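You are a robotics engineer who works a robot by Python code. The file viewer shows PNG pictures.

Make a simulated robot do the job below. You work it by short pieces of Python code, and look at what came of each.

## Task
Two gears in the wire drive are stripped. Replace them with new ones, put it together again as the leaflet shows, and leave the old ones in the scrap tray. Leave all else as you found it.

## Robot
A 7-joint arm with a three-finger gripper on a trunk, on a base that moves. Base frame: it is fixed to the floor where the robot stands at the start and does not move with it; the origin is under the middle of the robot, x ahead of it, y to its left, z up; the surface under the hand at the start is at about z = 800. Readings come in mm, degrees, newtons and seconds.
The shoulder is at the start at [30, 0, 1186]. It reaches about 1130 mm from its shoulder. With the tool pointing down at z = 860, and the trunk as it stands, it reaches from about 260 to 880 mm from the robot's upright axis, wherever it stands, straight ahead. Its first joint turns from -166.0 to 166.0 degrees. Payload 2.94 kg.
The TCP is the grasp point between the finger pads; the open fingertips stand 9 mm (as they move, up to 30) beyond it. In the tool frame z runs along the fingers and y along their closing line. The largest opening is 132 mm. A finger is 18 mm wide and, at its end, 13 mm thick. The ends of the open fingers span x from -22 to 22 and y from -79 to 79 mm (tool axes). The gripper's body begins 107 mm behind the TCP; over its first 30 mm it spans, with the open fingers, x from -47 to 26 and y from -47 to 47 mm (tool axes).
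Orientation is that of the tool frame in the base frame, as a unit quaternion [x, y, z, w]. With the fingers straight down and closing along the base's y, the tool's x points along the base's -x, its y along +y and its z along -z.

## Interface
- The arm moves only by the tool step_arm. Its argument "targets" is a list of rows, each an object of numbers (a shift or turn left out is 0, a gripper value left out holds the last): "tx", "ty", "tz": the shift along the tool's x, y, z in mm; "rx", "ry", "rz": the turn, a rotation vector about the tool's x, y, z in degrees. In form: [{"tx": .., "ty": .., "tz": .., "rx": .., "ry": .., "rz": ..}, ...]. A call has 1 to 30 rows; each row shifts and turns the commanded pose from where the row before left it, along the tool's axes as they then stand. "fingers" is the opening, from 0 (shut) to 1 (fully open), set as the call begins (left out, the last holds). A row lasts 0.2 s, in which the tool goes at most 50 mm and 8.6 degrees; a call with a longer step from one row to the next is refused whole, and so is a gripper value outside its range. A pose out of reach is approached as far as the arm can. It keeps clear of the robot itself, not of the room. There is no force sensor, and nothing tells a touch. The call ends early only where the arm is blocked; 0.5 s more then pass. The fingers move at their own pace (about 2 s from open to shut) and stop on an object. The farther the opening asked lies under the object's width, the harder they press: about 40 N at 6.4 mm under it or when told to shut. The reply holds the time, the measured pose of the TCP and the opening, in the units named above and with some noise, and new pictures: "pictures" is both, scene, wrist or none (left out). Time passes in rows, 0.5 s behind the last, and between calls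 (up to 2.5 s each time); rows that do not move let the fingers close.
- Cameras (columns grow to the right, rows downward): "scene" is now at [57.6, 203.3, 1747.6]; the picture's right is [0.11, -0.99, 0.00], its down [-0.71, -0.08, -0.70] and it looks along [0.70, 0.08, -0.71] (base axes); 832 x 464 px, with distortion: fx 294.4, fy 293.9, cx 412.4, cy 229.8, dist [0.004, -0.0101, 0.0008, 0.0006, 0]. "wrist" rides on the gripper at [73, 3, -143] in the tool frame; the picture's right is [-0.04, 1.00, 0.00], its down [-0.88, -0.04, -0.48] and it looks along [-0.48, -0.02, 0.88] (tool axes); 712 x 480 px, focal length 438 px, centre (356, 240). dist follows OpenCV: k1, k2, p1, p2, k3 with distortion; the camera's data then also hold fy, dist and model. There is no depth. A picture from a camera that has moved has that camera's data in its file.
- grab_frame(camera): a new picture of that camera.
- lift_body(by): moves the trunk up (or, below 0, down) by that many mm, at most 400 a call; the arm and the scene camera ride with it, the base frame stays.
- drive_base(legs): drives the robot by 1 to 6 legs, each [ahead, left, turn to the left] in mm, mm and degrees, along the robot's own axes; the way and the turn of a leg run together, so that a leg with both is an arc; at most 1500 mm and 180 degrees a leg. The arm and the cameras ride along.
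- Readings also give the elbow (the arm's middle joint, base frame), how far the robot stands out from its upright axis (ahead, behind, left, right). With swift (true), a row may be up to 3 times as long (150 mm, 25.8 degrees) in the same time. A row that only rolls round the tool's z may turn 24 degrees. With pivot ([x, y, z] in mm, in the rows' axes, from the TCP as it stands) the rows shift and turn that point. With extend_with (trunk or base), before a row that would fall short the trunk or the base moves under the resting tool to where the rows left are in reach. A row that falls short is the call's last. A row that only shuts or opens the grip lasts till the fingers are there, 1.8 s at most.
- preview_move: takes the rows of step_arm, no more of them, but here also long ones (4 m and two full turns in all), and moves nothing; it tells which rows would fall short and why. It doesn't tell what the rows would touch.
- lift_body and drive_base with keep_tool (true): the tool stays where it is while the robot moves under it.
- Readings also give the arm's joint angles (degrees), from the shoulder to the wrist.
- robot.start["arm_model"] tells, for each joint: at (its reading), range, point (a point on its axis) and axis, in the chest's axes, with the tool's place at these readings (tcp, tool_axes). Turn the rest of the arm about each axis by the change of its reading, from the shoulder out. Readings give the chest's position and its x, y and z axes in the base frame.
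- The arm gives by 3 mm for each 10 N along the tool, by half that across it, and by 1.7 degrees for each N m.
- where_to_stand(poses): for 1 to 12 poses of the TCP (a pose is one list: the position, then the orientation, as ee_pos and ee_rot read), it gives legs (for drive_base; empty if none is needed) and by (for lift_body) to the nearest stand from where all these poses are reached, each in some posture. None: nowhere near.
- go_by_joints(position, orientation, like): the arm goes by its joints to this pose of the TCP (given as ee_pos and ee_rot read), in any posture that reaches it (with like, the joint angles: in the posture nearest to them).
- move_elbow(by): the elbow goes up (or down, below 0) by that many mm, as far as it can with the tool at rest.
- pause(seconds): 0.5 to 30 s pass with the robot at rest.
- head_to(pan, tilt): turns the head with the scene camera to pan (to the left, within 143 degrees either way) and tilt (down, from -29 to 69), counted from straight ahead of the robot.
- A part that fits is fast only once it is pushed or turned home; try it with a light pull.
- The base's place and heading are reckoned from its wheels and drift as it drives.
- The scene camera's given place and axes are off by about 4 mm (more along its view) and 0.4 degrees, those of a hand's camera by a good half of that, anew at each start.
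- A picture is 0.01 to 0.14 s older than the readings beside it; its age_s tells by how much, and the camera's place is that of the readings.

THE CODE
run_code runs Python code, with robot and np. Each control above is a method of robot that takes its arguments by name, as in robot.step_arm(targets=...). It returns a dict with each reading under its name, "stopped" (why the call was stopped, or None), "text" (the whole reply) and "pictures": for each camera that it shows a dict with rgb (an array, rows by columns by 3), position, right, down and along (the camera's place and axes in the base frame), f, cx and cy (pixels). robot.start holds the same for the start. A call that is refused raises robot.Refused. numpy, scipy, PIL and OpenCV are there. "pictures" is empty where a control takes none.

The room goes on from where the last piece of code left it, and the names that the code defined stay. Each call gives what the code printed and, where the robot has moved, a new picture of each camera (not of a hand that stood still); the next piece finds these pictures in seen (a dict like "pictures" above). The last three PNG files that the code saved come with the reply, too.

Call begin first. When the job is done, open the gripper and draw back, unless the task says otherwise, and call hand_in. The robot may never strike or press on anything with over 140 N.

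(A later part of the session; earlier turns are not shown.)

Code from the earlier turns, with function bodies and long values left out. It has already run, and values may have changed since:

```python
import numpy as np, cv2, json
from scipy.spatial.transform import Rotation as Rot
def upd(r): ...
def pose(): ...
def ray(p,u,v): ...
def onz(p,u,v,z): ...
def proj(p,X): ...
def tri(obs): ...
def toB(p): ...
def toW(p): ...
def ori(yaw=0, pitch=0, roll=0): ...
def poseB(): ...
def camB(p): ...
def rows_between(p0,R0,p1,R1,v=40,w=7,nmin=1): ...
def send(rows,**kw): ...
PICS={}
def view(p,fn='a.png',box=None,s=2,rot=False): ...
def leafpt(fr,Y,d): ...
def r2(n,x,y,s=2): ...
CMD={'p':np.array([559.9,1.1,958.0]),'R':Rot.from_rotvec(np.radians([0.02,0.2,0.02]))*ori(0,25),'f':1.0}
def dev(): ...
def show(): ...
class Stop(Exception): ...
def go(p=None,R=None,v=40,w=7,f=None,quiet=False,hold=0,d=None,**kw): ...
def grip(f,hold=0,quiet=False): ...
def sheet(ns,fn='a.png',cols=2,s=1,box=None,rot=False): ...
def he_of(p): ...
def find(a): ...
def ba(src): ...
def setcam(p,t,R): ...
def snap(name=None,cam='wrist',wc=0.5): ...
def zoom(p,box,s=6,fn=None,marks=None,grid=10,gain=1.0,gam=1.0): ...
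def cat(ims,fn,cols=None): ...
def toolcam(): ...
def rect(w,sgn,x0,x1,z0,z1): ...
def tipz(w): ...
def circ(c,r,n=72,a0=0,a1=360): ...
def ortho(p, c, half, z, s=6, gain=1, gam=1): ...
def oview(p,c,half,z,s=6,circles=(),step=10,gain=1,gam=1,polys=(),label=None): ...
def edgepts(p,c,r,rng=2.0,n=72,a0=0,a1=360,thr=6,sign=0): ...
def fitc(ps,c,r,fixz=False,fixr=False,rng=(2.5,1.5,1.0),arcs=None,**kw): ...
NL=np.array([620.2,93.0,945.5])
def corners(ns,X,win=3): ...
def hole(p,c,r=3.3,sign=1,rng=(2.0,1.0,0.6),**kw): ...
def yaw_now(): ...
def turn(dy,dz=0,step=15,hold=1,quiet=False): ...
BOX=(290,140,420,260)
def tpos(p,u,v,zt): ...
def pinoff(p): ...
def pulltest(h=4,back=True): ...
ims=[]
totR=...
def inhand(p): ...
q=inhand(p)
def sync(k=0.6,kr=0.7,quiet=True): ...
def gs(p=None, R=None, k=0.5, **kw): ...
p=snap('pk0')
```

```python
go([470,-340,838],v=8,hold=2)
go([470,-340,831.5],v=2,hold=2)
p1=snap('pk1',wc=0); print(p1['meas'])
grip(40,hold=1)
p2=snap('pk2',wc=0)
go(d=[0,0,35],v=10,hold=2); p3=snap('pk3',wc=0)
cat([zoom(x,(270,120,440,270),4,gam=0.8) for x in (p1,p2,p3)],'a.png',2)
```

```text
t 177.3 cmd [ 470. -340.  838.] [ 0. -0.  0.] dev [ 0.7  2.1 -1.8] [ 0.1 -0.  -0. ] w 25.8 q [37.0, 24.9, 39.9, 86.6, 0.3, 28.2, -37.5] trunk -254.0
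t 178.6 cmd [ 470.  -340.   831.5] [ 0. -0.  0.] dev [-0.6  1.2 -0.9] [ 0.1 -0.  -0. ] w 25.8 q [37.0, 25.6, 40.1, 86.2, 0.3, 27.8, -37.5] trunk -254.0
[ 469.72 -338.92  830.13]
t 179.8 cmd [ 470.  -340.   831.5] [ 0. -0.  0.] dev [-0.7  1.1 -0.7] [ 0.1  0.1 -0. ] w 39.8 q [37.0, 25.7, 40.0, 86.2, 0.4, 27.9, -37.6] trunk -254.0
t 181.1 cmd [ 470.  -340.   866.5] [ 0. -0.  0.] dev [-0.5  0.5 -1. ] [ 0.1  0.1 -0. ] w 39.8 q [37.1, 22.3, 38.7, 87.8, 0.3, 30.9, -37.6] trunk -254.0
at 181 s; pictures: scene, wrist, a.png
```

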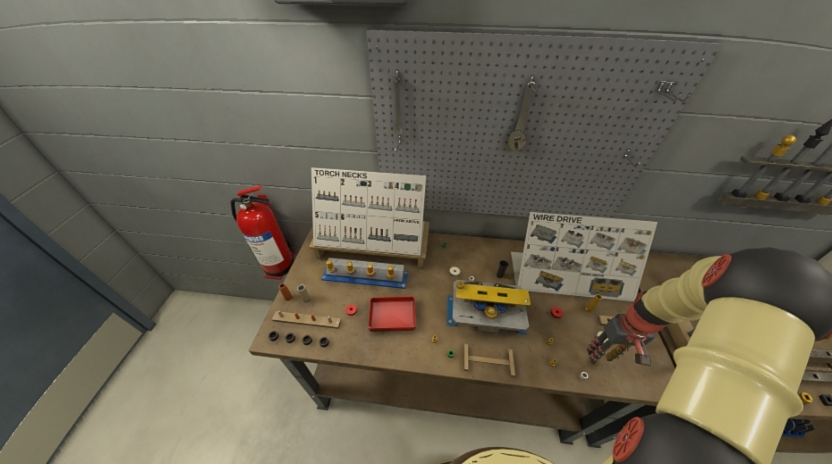

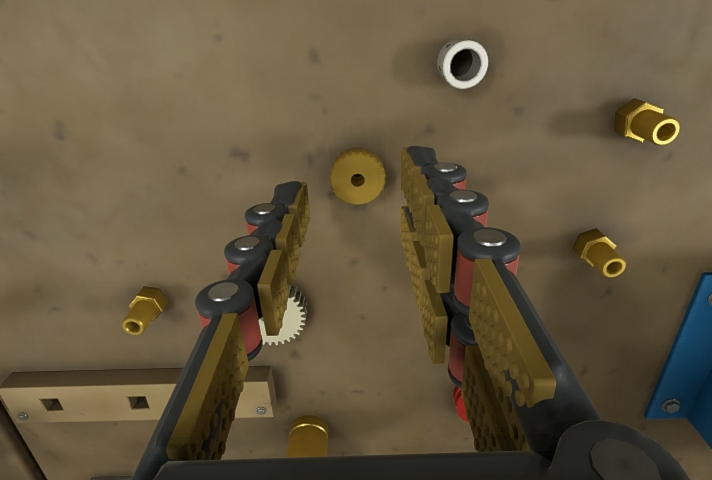

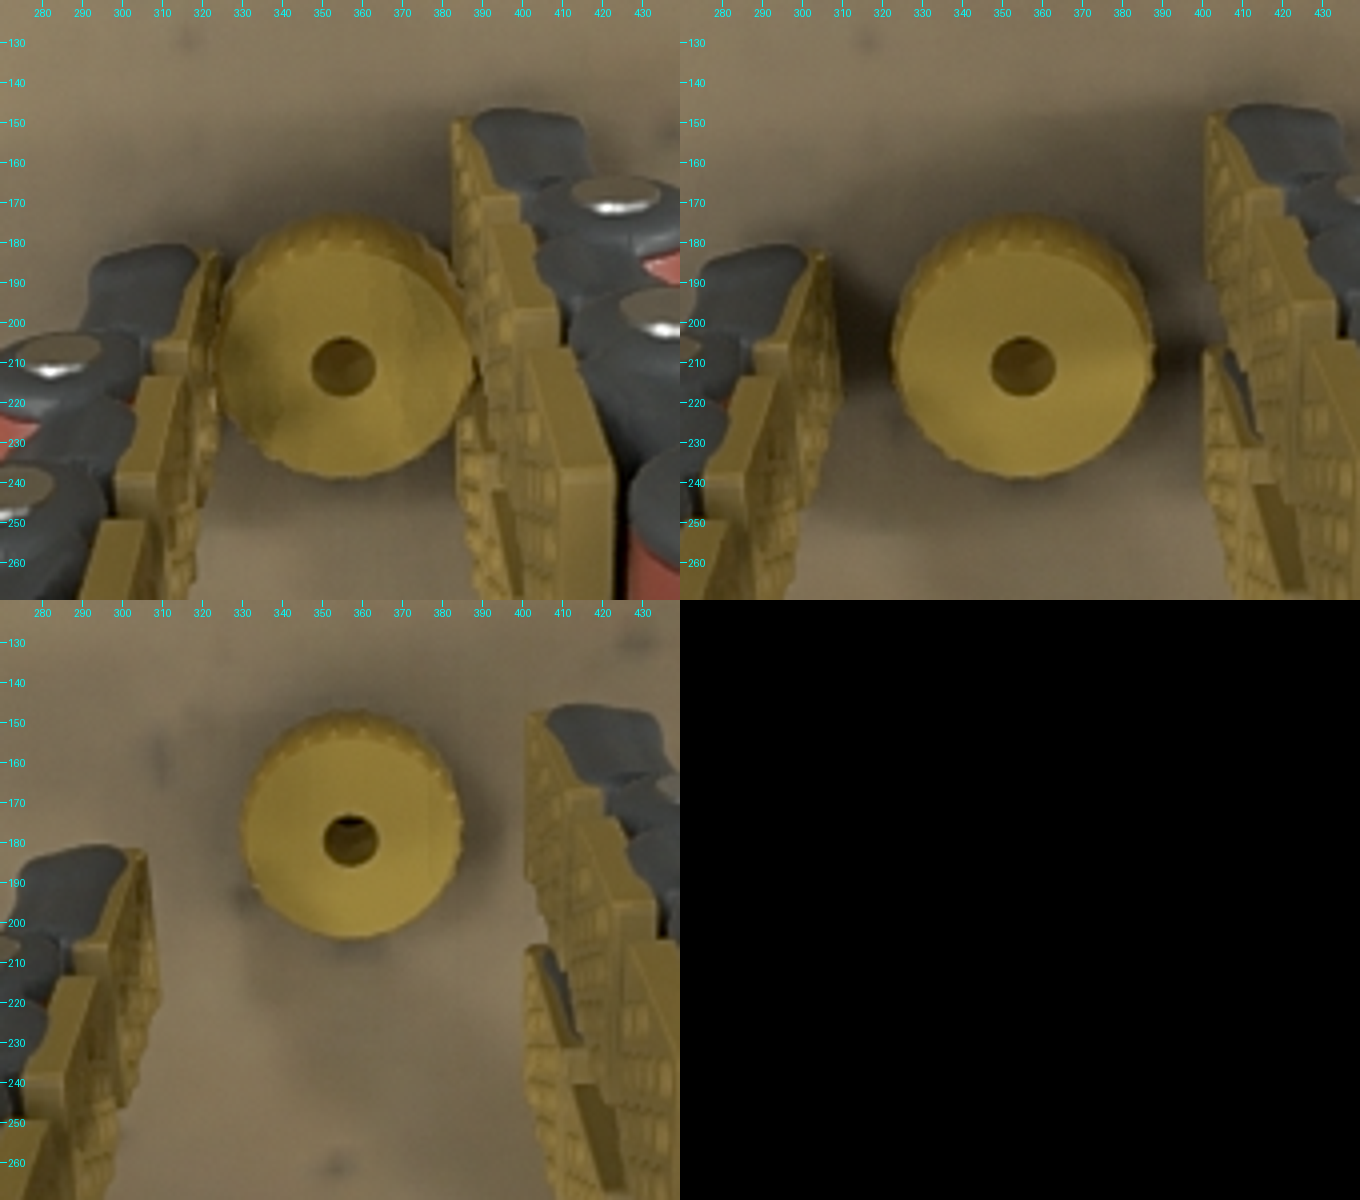

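```python
PARK={'nutR':[470,-339]}
go([470,-340,1020],f=44,quiet=True)
gs([NL[0],NL[1],1020],ori(0,0))
turn(-150,step=22,quiet=True)
gs([NL[0],NL[1],990],ori(-150,0),v=15)
p=snap(wc=1); c=hole(p,NL); print(c); i1=zoom(p,(270,120,440,270),4,marks=[proj(p,circ(c[0],c[1]))])
go([c[0][0],c[0][1],965],v=8,hold=2)
p=snap(wc=1); c=hole(p,c[0]); print(c,p['meas']); i2=zoom(p,(270,120,440,270),4,marks=[proj(p,circ(c[0],c[1]))])
cat([i1,i2],'a.png')
```

```text
sync [1.3 1.8 0.6] [ 0.08  0.03 -0.14]
t 187.1 cmd [ 620.2   93.  1020. ] [ 0. -0.  0.] dev [ 2.   1.6 -0.1] [ 0.2 -0.2 -0.1] w 43.6 q [-9.5, 16.6, 29.6, 84.6, 0.2, 49.0, 9.2] trunk -254.0
sync [ 2.1 -2.5 -0.5] [-0.4  -0.3   0.01]
t 190.5 cmd [620.2  93.  990. ] [-150.   -0.    0.] dev [ 0.8  0.1 -2.1] [ 0.1 -0.1 -0.1] w 43.6 q [-9.6, 18.1, 31.2, 84.7, 0.1, 45.5, 159.3] trunk -254.0
(array([618.56,  93.51, 945.5 ]), 3.32, 72, 0.04)
t 191.9 cmd [618.6  93.5 965. ] [-150.   -0.    0.] dev [-0.6  1.   0.1] [ 0.  -0.1 -0.1] w 43.6 q [-9.7, 19.5, 32.3, 84.7, 0.1, 43.2, 159.3] trunk -254.0
(array([619.68,  93.51, 945.5 ]), 3.33, 72, 0.05) [618.35  93.92 964.39]
at 192 s; pictures: scene, wrist, a.png
```

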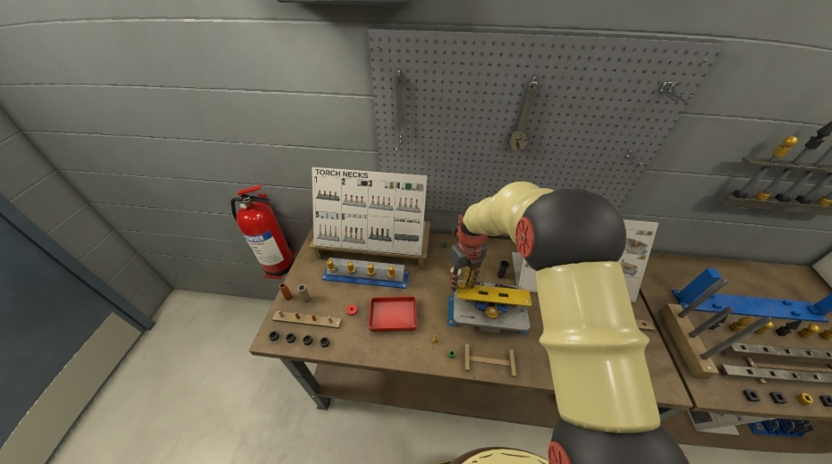

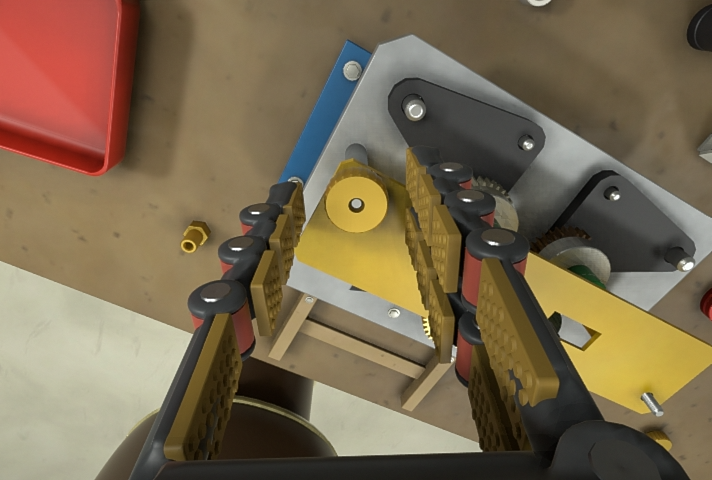

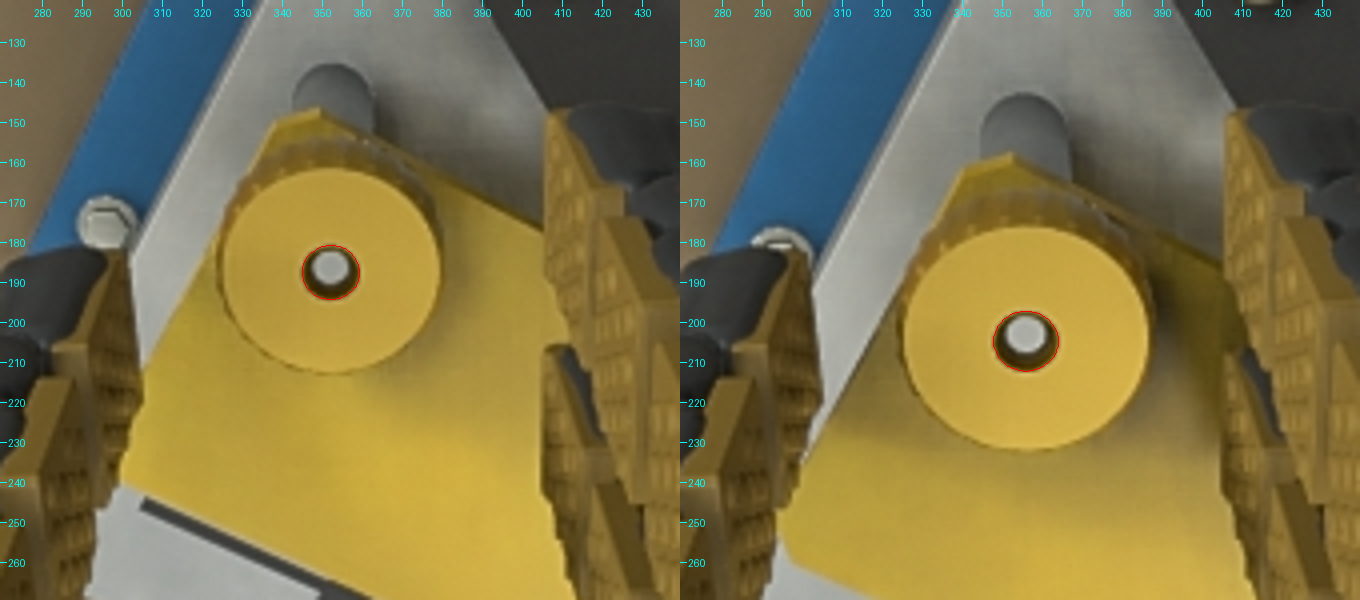

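```python
cL=np.array([619.7,93.4]); totL=0; ims=[]
for k in range(3):
    go([*cL,965+totL/360],quiet=True)
    if k: grip(38,quiet=True); turn(-300,step=22,quiet=True)
    grip(21,hold=2,quiet=True)
    turn(300,0.85); totL+=300
    p=snap(wc=1); ims.append(zoom(p,BOX,4,gam=0.8))
grip(38,quiet=True); turn(-300,step=22,quiet=True); grip(21,hold=2,quiet=True)
for k in range(6):
    turn(50,0.14,quiet=True); totL+=50
    fr=pulltest(2.5); print(totL,fr,dev()[0])
    if fr[0]: break
p=snap(wc=1); ims.append(zoom(p,BOX,4,gam=0.8)); show()
cat(ims,'a.png',2)
```

```text
t 202.3 cmd [619.7  93.4 965.8] [150.  -0.   0.] dev [ 1.   1.7 -0.4] [ 0.2  0.2 -0.2] w 25.7 q [-9.6, 19.8, 32.3, 84.1, 0.3, 43.6, -140.7] trunk -254.0
t 216.9 cmd [619.7  93.4 966.7] [150.  -0.   0.] dev [ 1.3  0.9 -2.2] [ 0.1  0.4 -0.1] w 25.2 q [-9.5, 19.9, 32.1, 84.1, 0.2, 43.8, -140.7] trunk -254.0
t 231.3 cmd [619.7  93.4 967.5] [150.  -0.   0.] dev [ 0.7  1.2 -4.2] [-0.2 -0.1 -0.6] w 25.5 q [-9.7, 19.6, 32.3, 84.5, 0.1, 43.2, -140.2] trunk -254.0
950 (np.False_, np.float64(0.0)) [-0.57  0.21 -3.16]
1000 (np.False_, np.float64(0.0)) [ 0.22 -0.46 -3.1 ]
1050 (np.False_, np.float64(0.0)) [ 0.62 -0.31 -3.34]
1100 (np.True_, np.float64(1.4)) [-0.02  1.72 -5.48]
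t 249.1 cmd [619.7  93.4 970.6] [50. -0.  0.] dev [-0.   1.7 -5.5] [-0.   0.1 -0.8] w 25.6 q [-9.7, 19.9, 32.0, 84.3, 0.0, 43.6, -40.0] trunk -254.0
at 249 s; pictures: scene, wrist, a.png
```

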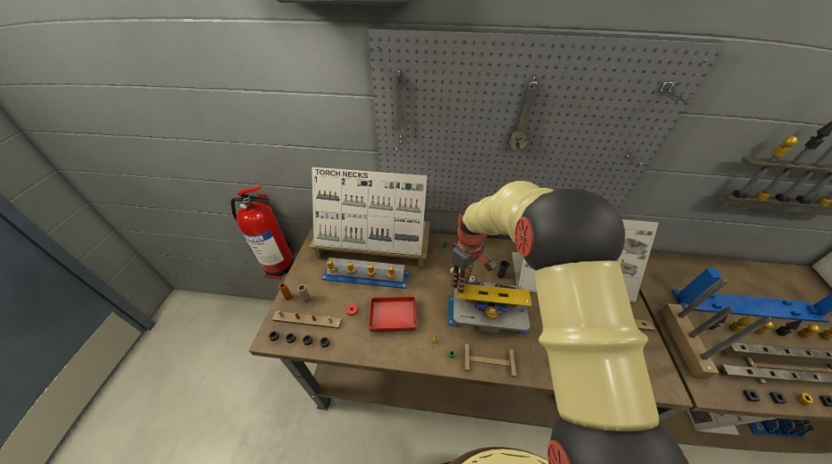

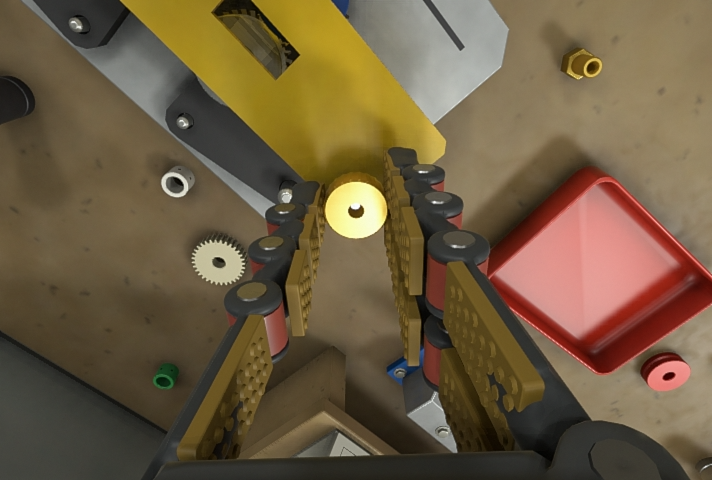

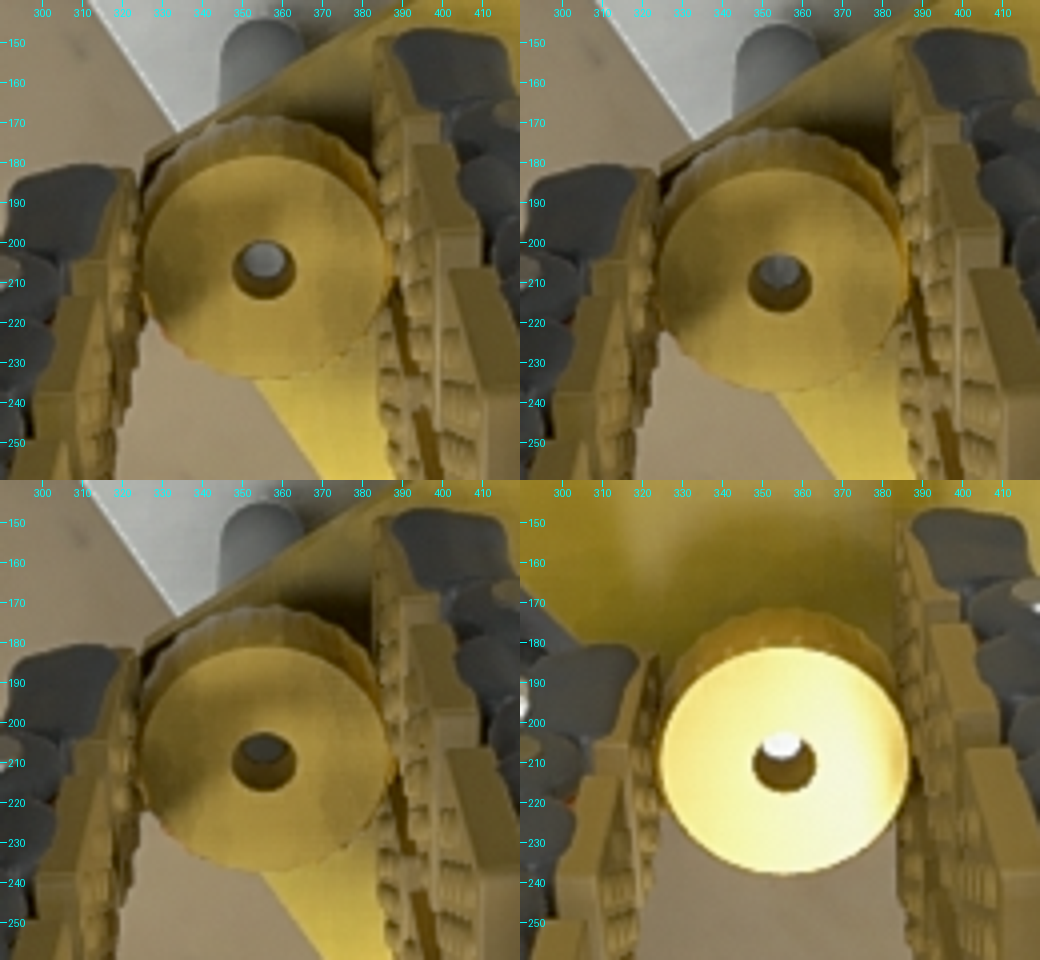

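```python
fr=pulltest(4); print(fr)
if fr[0]:
    go(d=[0,0,14],v=4,hold=1); go(d=[0,0,30],hold=2); sync(0.9,0.9,False)
    go(R=ori(0,0),hold=2)
    p=snap('nLheld',wc=0); q=inhand(p)
    print(fitc([q],[2,0,-19.6],12.55,fixz=True,rng=(1.0,0.8,0.6)))
    # do very small rows count?
    z=[]
    for k in range(5):
        send([{'tz':-0.04}]*30); z.append(snap(wc=0)['meas'][2])
    print(CMD['p'],np.array(z))
```

```text
(np.True_, np.float64(3.9))
t 251.2 cmd [619.7  93.4 988.6] [50. -0.  0.] dev [ 1.2 -0.2 -3.9] [ 0.1  0.  -0.8] w 25.6 q [-9.6, 18.5, 31.2, 84.6, 0.1, 45.5, -40.1] trunk -254.0
t 252.2 cmd [ 619.7   93.4 1018.6] [50. -0.  0.] dev [-0.6  0.2 -2.6] [-0.   0.1 -0.8] w 25.6 q [-9.6, 16.6, 29.8, 84.8, 0.1, 48.5, -40.1] trunk -254.0
sync [-0.7 -0.2 -3.4] [ 0.03  0.12 -0.74]
t 254.3 cmd [ 619.1   93.2 1015.5] [ 0. -0.  0.] dev [-0.7  0.   0.2] [ 0.   0.1 -0.1] w 25.6 q [-9.5, 16.7, 29.9, 84.8, 0.1, 48.4, 9.2] trunk -254.0
(array([  1.87,   0.35, -19.6 ]), 12.84, 61, 0.11)
[ 619.09   93.23 1015.55] [1014.52 1014.52 1014.47 1014.52 1014.52]
at 285 s; pictures: scene, wrist
```

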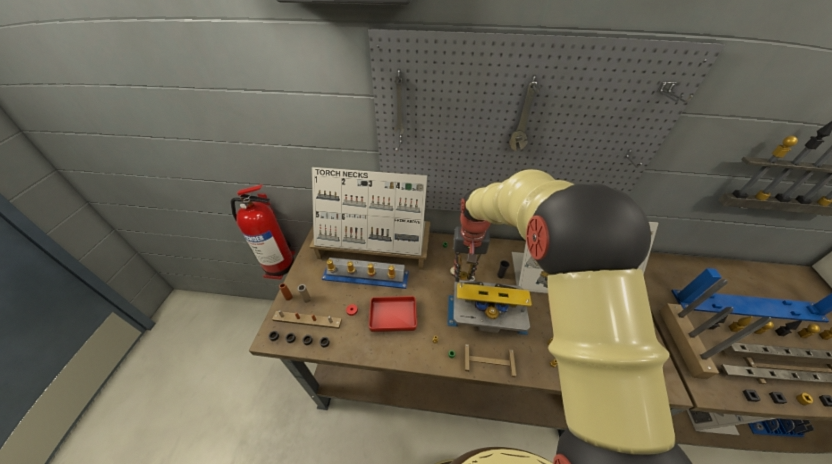

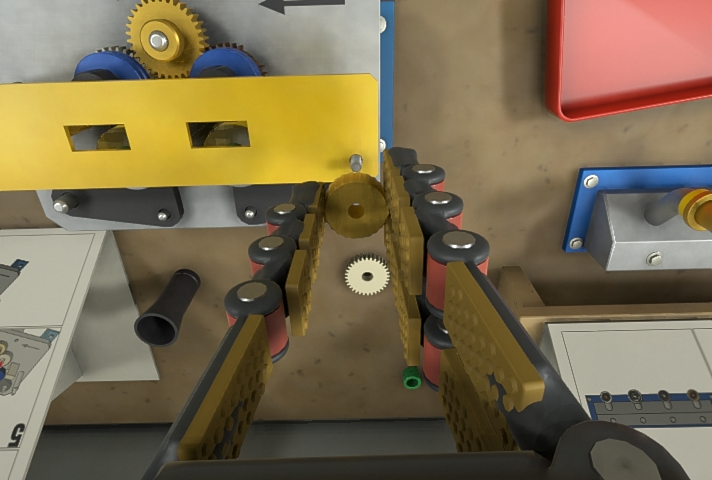

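```python
def run_path(path,hold=0,**kw):
    p,R=CMD['p'].copy(),CMD['R']; rows=[]
    for pi,Ri in path:
        t=np.round(R.inv().apply(pi-p),1); a=np.round(np.degrees((R.inv()*Ri).as_rotvec()),1)
        rows.append(dict(zip(('tx','ty','tz','rx','ry','rz'),map(float,np.r_[t,a]))))
        p=p+R.apply(t); R=R*Rot.from_rotvec(np.radians(a))
    r=send(rows+[{'tx':0}]*hold,**kw)
    CMD['p'],CMD['R']=p,R
    if r['stopped']:
        CMD['p'],CMD['R']=poseB(); print(r['text']); raise Stop(r['stopped'])
    return r
def go(p=None,R=None,v=40,w=7,f=None,quiet=False,hold=0,d=None,**kw):
    p0,R0=CMD['p'],CMD['R']
    p=p0.copy() if p is None else np.array(p,float)
    if d is not None: p=p+np.array(d,float)
    if R is None: R=R0
    rv=(R0.inv()*R).as_rotvec()
    n=int(max(1,np.ceil(np.linalg.norm(p-p0)/v),np.ceil(np.degrees(np.linalg.norm(rv))/w)))
    if f is not None: kw['fingers']=float(np.clip(f/132,0,1)); CMD['f']=f
    r=run_path([(p0+(p-p0)*i/n,R0*Rot.from_rotvec(rv*i/n)) for i in range(1,n+1)],hold,**kw)
    if not quiet: show()
    return r
def turn(dy,dz=0,step=15,hold=1,quiet=False):
    p0,R0=CMD['p'],CMD['R']; n=int(np.ceil(abs(dy)/(8 if dz else step)))
    run_path([(p0+R0.apply([0,0,-dz*i/n]),R0*Rot.from_rotvec([0,0,-np.radians(dy)*i/n])) for i in range(1,n+1)],hold)
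    if not quiet: show()
gs([560,225,1015],ori(0,0))
gs([445,225,950],ori(0,0))
gs([445,225,850],ori(0,0),v=25)
go([445,225,838],v=6,quiet=True); go([445,225,831],v=2,hold=2)
p1=snap(wc=0); print(p1['meas'])
grip(40,hold=1); p2=snap(wc=0)
go(d=[0,0,35],v=10,hold=2); p3=snap('pkL',wc=0)
PARK['nutL']=[445,225]
cat([zoom(x,(270,120,440,270),3,gam=0.8) for x in (p1,p2,p3)],'a.png')
```

```text
sync [-4.4  0.5 -3. ] [-0.02  0.02  0.1 ]
t 287.0 cmd [ 560.  225. 1015.] [-0. -0. -0.] dev [ 0.1  0.2 -1.2] [0.1 0.2 0. ] w 25.6 q [-23.6, 13.9, 31.0, 88.1, 0.1, 46.8, 23.2] trunk -254.0
sync [ 2.5 -0.3 -0.8] [0.08 0.17 0.07]
t 288.9 cmd [445. 225. 950.] [ 0. -0.  0.] dev [0.6 1.  0.7] [-0.   0.1 -0. ] w 25.6 q [-29.1, 5.9, 38.8, 102.0, 0.1, 33.2, 28.6] trunk -254.0
sync [ 1.9 -2.   0.2] [-0.01  0.    0.1 ]
t 291.1 cmd [445. 225. 850.] [-0. -0.  0.] dev [ 1.5  1.1 -0.3] [-0.1  0.1 -0.5] w 25.6 q [-29.0, 15.2, 44.0, 97.7, 0.1, 23.0, 29.0] trunk -254.0
t 293.3 cmd [445. 225. 831.] [-0. -0.  0.] dev [1.7 2.2 0.7] [-0.2  0.1 -0.4] w 25.6 q [-29.2, 17.3, 44.9, 96.5, 0.2, 21.2, 29.2] trunk -254.0
[446.12 226.86 831.12]
t 294.5 cmd [445. 225. 831.] [-0. -0.  0.] dev [1.6 2.  1.1] [-0.1 -0.4 -0.3] w 39.6 q [-29.3, 17.1, 45.0, 96.7, -0.4, 20.7, 29.8] trunk -254.0
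t 295.8 cmd [445. 225. 866.] [-0. -0.  0.] dev [0.5 2.2 1.2] [-0.1 -0.4 -0.3] w 39.6 q [-29.4, 13.4, 43.3, 98.7, -0.4, 24.0, 29.8] trunk -254.0
at 296 s; pictures: scene, wrist, a.png
```

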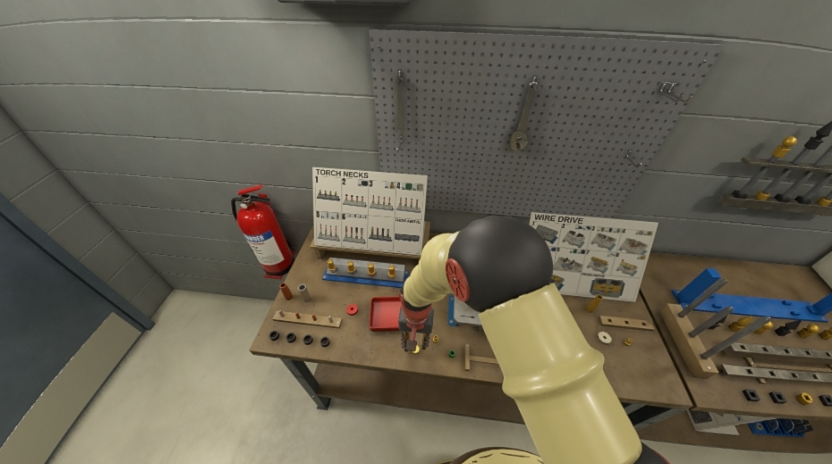

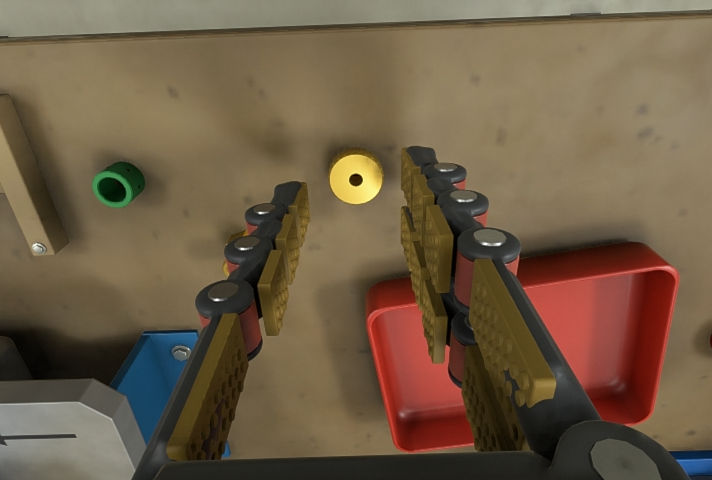

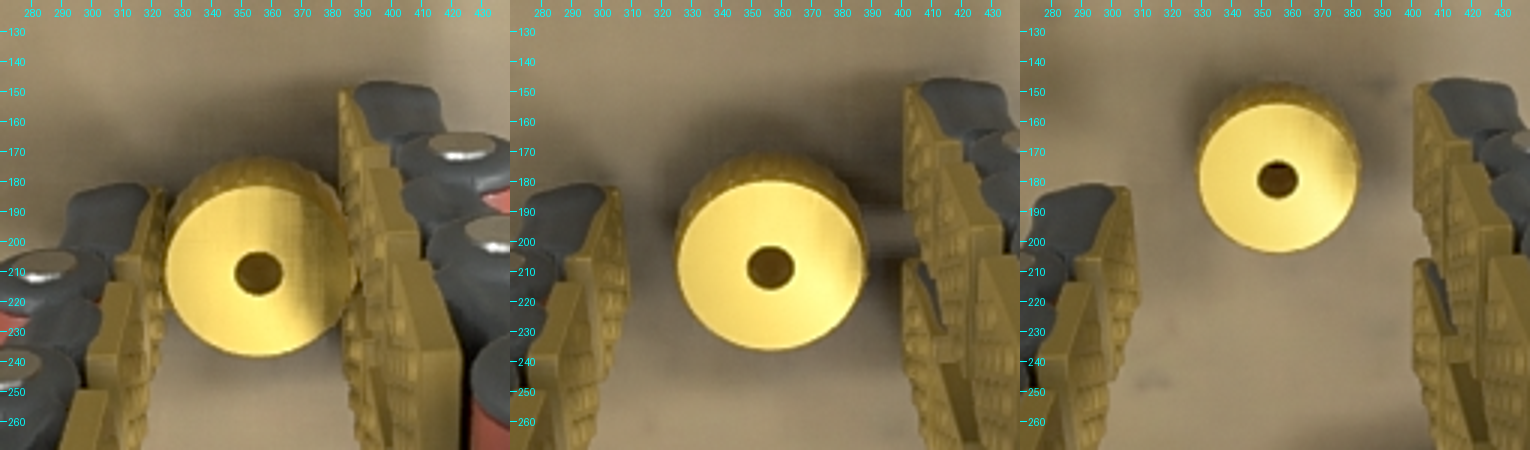

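```python
go([445,225,1020],f=75,quiet=True)
gs([440,-10,930+90],ori(-90,0),hold=4)
gs([440,-10,930],ori(-90,0),hold=4); snap('rest1')
go([440,60,930],ori(-90,0),hold=4); snap('rest2')
print('green',tri([(PICS['sL1'],245,109),(PICS['sM'],629,141),(PICS['sM2'],524,112)]))
print('screwL',tri([(PICS['sL1'],189.5,150),(PICS['sM2'],449.5,162)]))
print('screwR',tri([(PICS['sL1'],20.5,154),(PICS['sM'],387,187),(PICS['sM2'],247,168),(PICS['sR1'],625.5,132)]))
cat([oview(PICS[n],(440,0),(70,140),815,4,label=n) for n in ('rest1','rest2')],'a.png',1)
```

```text
sync [-1.1  3.2 -0.5] [ 0.18  0.02 -0.14]
t 302.5 cmd [ 440.  -10. 1020.] [-90.   0.   0.] dev [-1.6  0.5 -0.2] [-0.2  0.  -0.1] w 74.6 q [0.3, -7.2, 36.2, 112.5, -0.4, 38.2, 89.9] trunk -254.0
sync [ 0.8  3.5 -0.7] [-0.28  0.03 -0.11]
t 304.6 cmd [440. -10. 930.] [-90.   0.   0.] dev [0.2 0.1 0.9] [ 0.2 -0.3 -0.2] w 74.6 q [0.7, 0.0, 42.5, 110.6, 0.6, 26.3, 88.6] trunk -254.0
t 306.1 cmd [440.  60. 930.] [-90.   0.   0.] dev [ 0.7  1.4 -0.9] [ 0.2 -0.4 -0.2] w 74.6 q [-9.2, 0.7, 42.4, 109.9, 0.4, 26.4, 98.7] trunk -254.0
green (array([444.62, 110.2 , 813.52]), [0.45, 0.5, 0.35])
screwL (array([475.11,  62.92, 816.81]), [0.15, 0.15])
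screwR (array([473.  , -77.96, 813.57]), [1.35, 1.15, 1.12, 1.81])
at 306 s; pictures: scene, wrist, a.png
```

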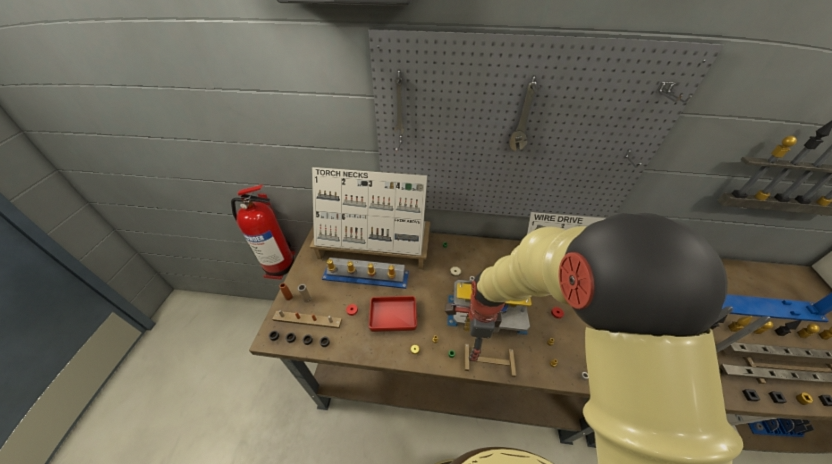

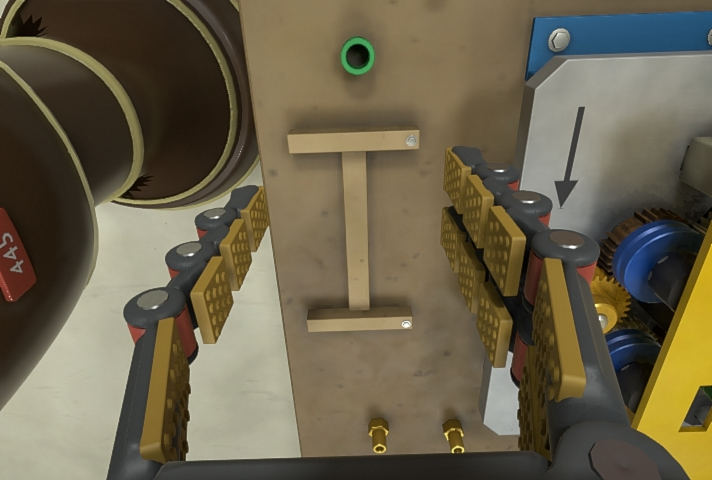

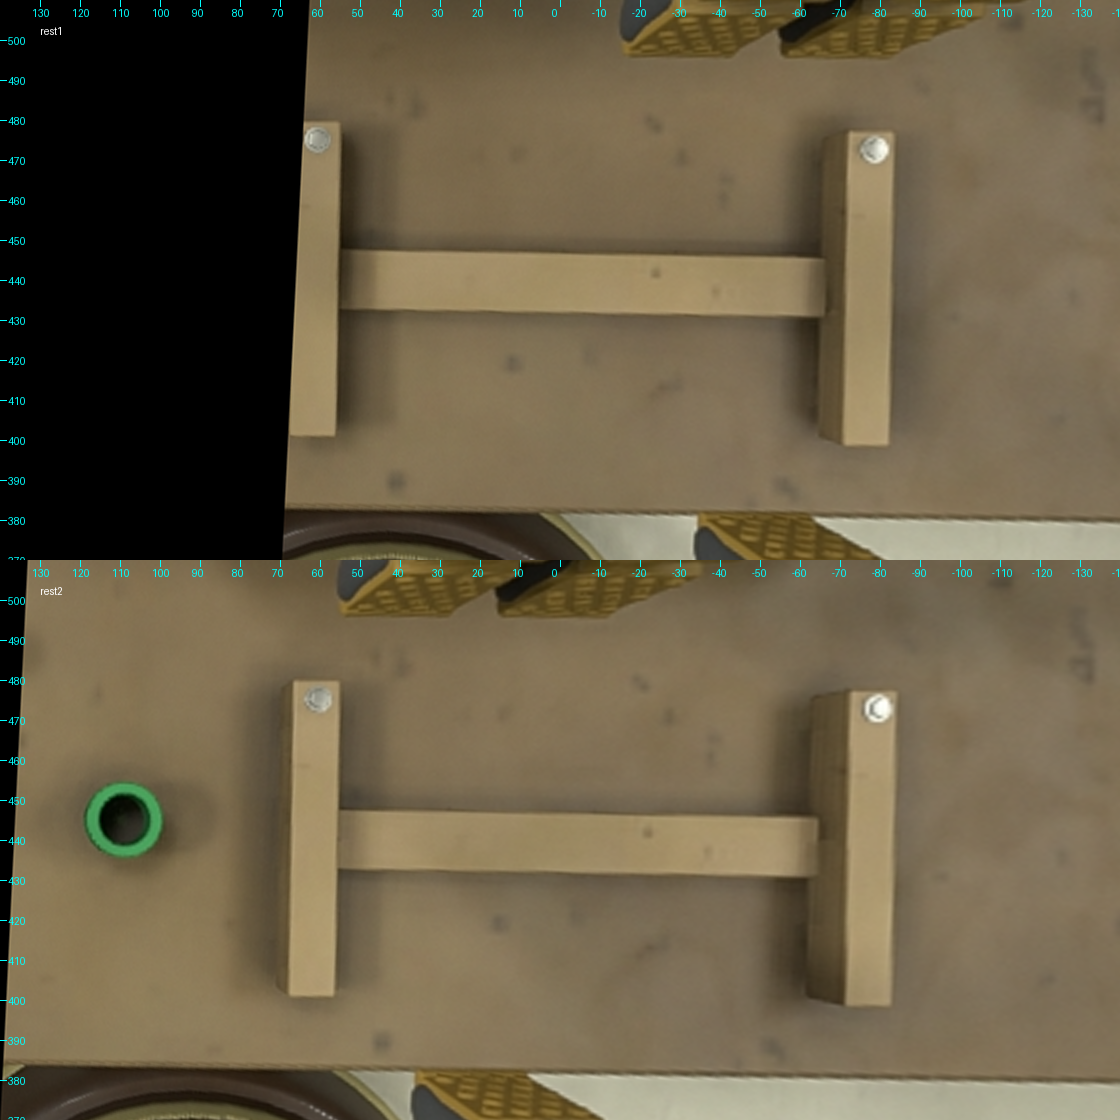

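```python
go([440,0,1020],quiet=True)
gs([602.3,-10.2,1020],ori(-91,0),hold=4)
gs([602.3,-10.2,975],ori(-91,0),v=12,hold=4)
p=snap('cv0',wc=1); print(p['meas'])
oview(p,(602,-30),(50,110),933,6,polys=[[(629.8,-140),(629.8,80)],[(574.8,-140),(574.8,80)]]).save('a.png')
```

```text
sync [-0.  -2.4 -0.3] [ 0.08 -0.29 -0.04]
t 310.0 cmd [ 602.3  -10.2 1020. ] [-91.  -0.   0.] dev [ 0.5 -1.9  1.5] [ 0.  -0.2 -0.1] w 74.6 q [0.6, 13.0, 30.5, 89.2, 0.1, 46.9, 90.2] trunk -254.0
sync [-0.3 -0.2  0.3] [-0.02  0.04 -0.1 ]
t 312.2 cmd [602.3 -10.2 975. ] [-91.  -0.   0.] dev [ 0.  -1.1  0.8] [-0.   0.  -0.2] w 74.6 q [0.5, 15.9, 32.6, 88.8, 0.0, 42.5, 90.3] trunk -254.0
[602.18 -10.61 975.85]
at 312 s; pictures: scene, wrist, a.png
```

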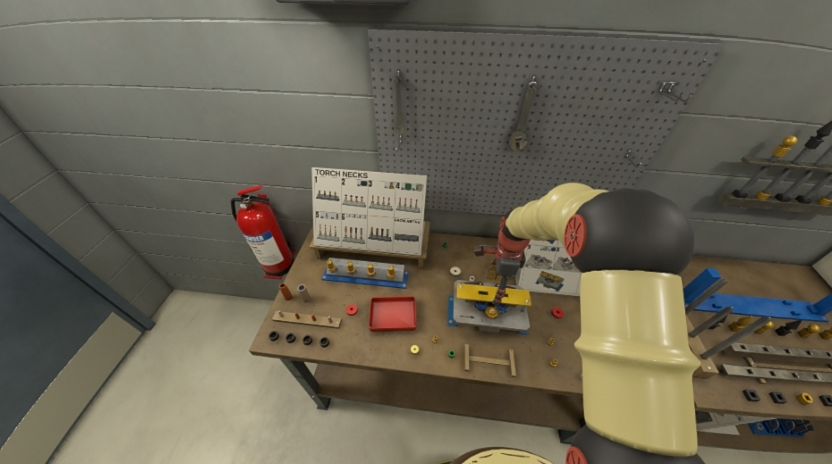

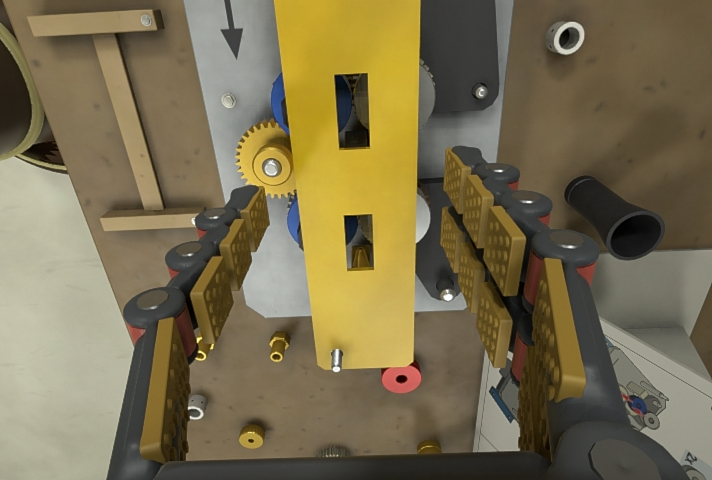

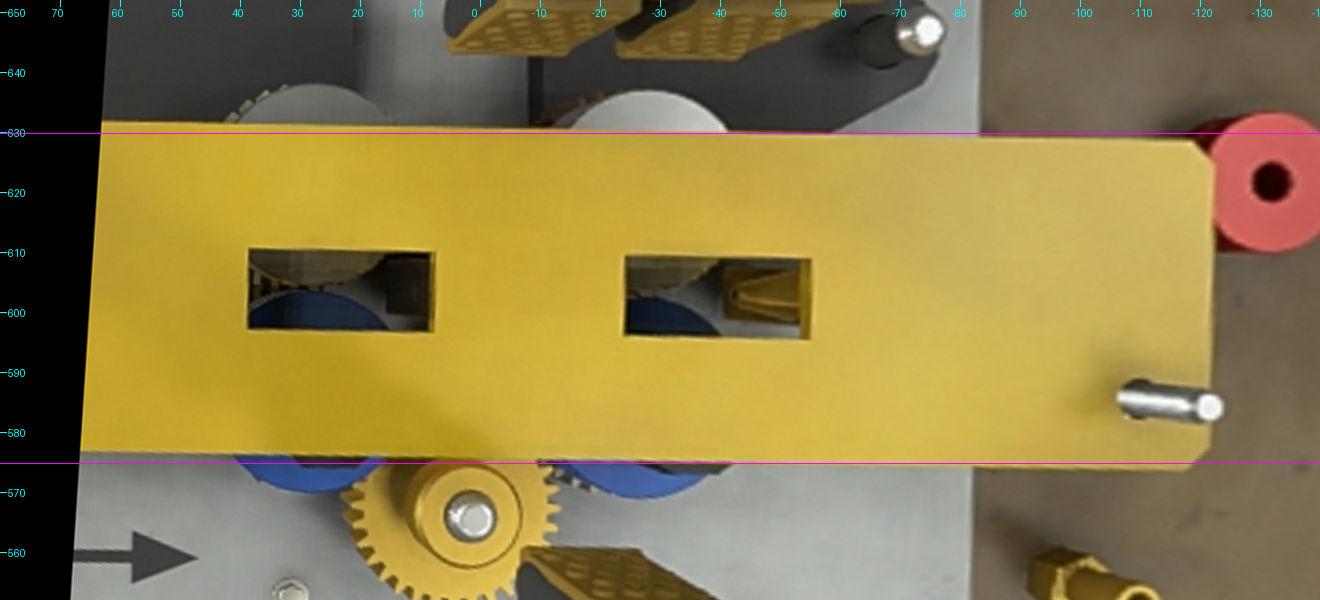

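```python
go([603.0,-10.0,951.5],v=6,hold=3)
p0=snap('cv1',wc=1)
grip(49,hold=4)
p1=snap('cv2',wc=1); print(p1['meas'])
print(pulltest(3))
p2=snap('cv3',wc=1)
sheet(['cv1','cv2','cv3'],'a.png',cols=3,box=(200,0,520,440),s=1.5)
```

```text
t 313.7 cmd [603.  -10.  951.5] [-91.  -0.   0.] dev [ 0.  -2.1  1.6] [-0.   0.  -0.2] w 74.6 q [0.5, 17.7, 33.6, 88.2, 0.0, 40.3, 90.3] trunk -254.0
t 315.7 cmd [603.  -10.  951.5] [-91.  -0.   0.] dev [-0.8 -3.3 -0.7] [-0.1  0.2 -0.1] w 55.6 q [0.5, 17.8, 33.5, 88.1, 0.0, 40.5, 90.3] trunk -254.0
[603.5  -12.54 951.22]
(np.True_, np.float64(5.0))
at 317 s; pictures: scene, wrist, a.png
```

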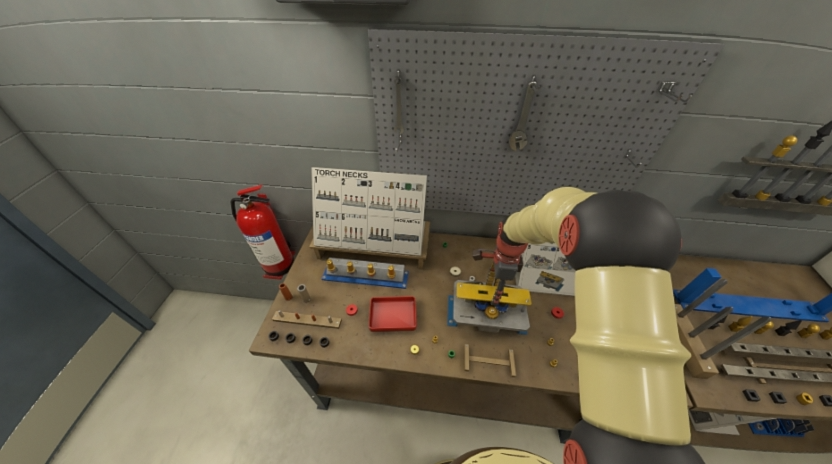

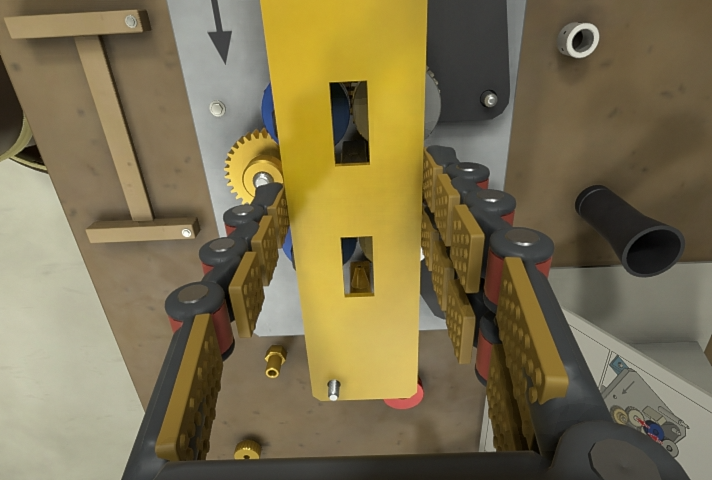

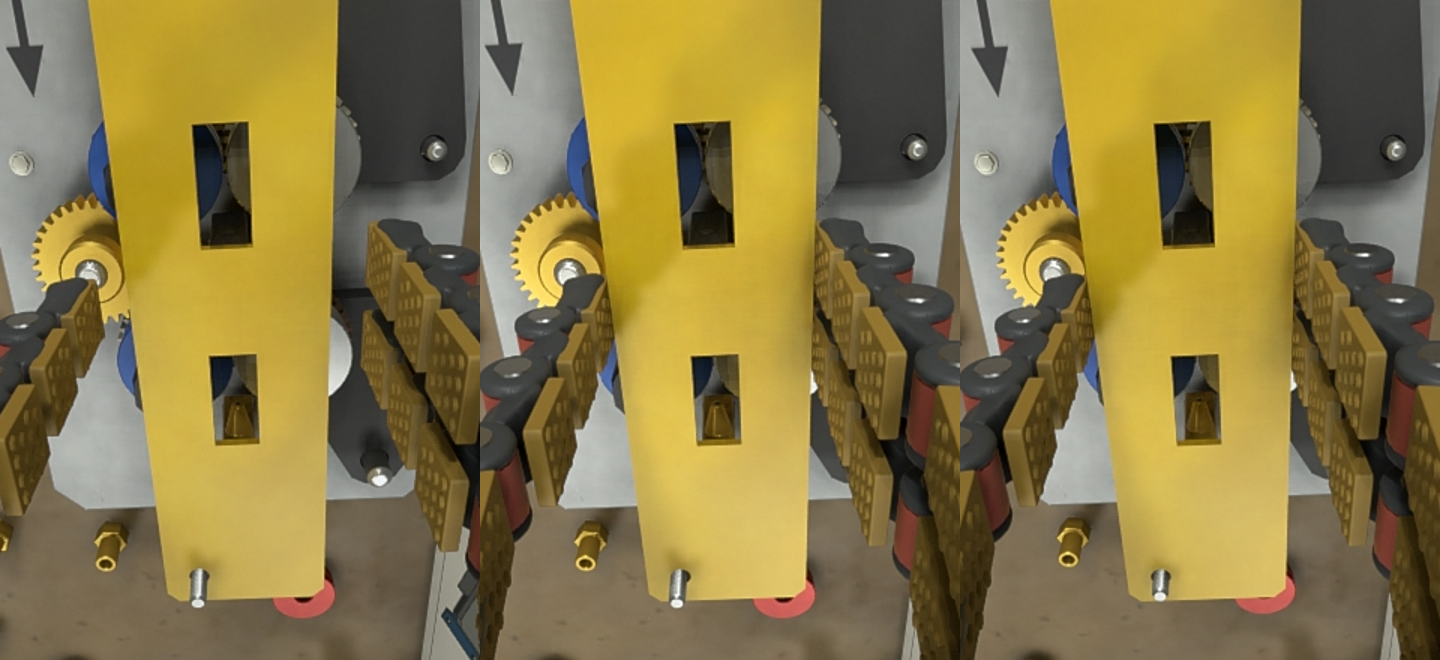

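```python
go(d=[0,0,6],v=2,hold=2); snap('cv4',wc=1)
go(d=[0,0,9],v=3,hold=3); snap('cv5',wc=1)
go(d=[0,0,30],v=10,hold=3); snap('cv6',wc=1)
gs([438,-25,1000],ori(-91,0),v=25,hold=4)
gs([438,-25,865],ori(-91,0),v=20,hold=4); snap('cv7',wc=1)
sheet(['cv4','cv5','cv6','cv7'],'a.png',cols=2,s=1)
```

```text
t 317.7 cmd [603.  -10.  960.5] [-91.  -0.   0.] dev [-0.4 -1.9  0.7] [-0.1  0.2 -0.1] w 55.6 q [0.5, 17.1, 33.2, 88.4, -0.1, 41.2, 90.5] trunk -254.0
t 319.0 cmd [603.  -10.  969.5] [-91.  -0.   0.] dev [-0.7 -1.   0.6] [-0.1  0.2 -0.1] w 55.6 q [0.4, 16.4, 32.7, 88.6, -0.1, 42.2, 90.5] trunk -254.0
t 320.4 cmd [602.9 -10.  999.5] [-91.  -0.   0.] dev [-1.5 -0.2  1. ] [-0.1  0.2 -0.1] w 55.6 q [0.3, 14.4, 31.4, 89.0, -0.1, 45.1, 90.6] trunk -254.0
sync [-2.9 -1.3 -1. ] [-0.1   0.05 -0.15]
t 323.3 cmd [ 438.  -25. 1000.] [-91.  -0.  -0.] dev [-0.2  0.7  0.3] [-0.2  0.2 -0.1] w 55.6 q [2.6, -5.8, 37.4, 112.6, -0.2, 35.7, 88.3] trunk -254.0
sync [ 0.4  0.5 -0.1] [-0.1   0.18 -0.11]
t 326.4 cmd [438. -25. 865.] [-91.   0.   0.] dev [ 0.8 -1.4  2.4] [ 0.4 -0.3  0.4] w 55.6 q [3.1, 6.0, 46.6, 107.6, 1.3, 19.3, 86.0] trunk -254.0
at 326 s; pictures: scene, wrist, a.png
```

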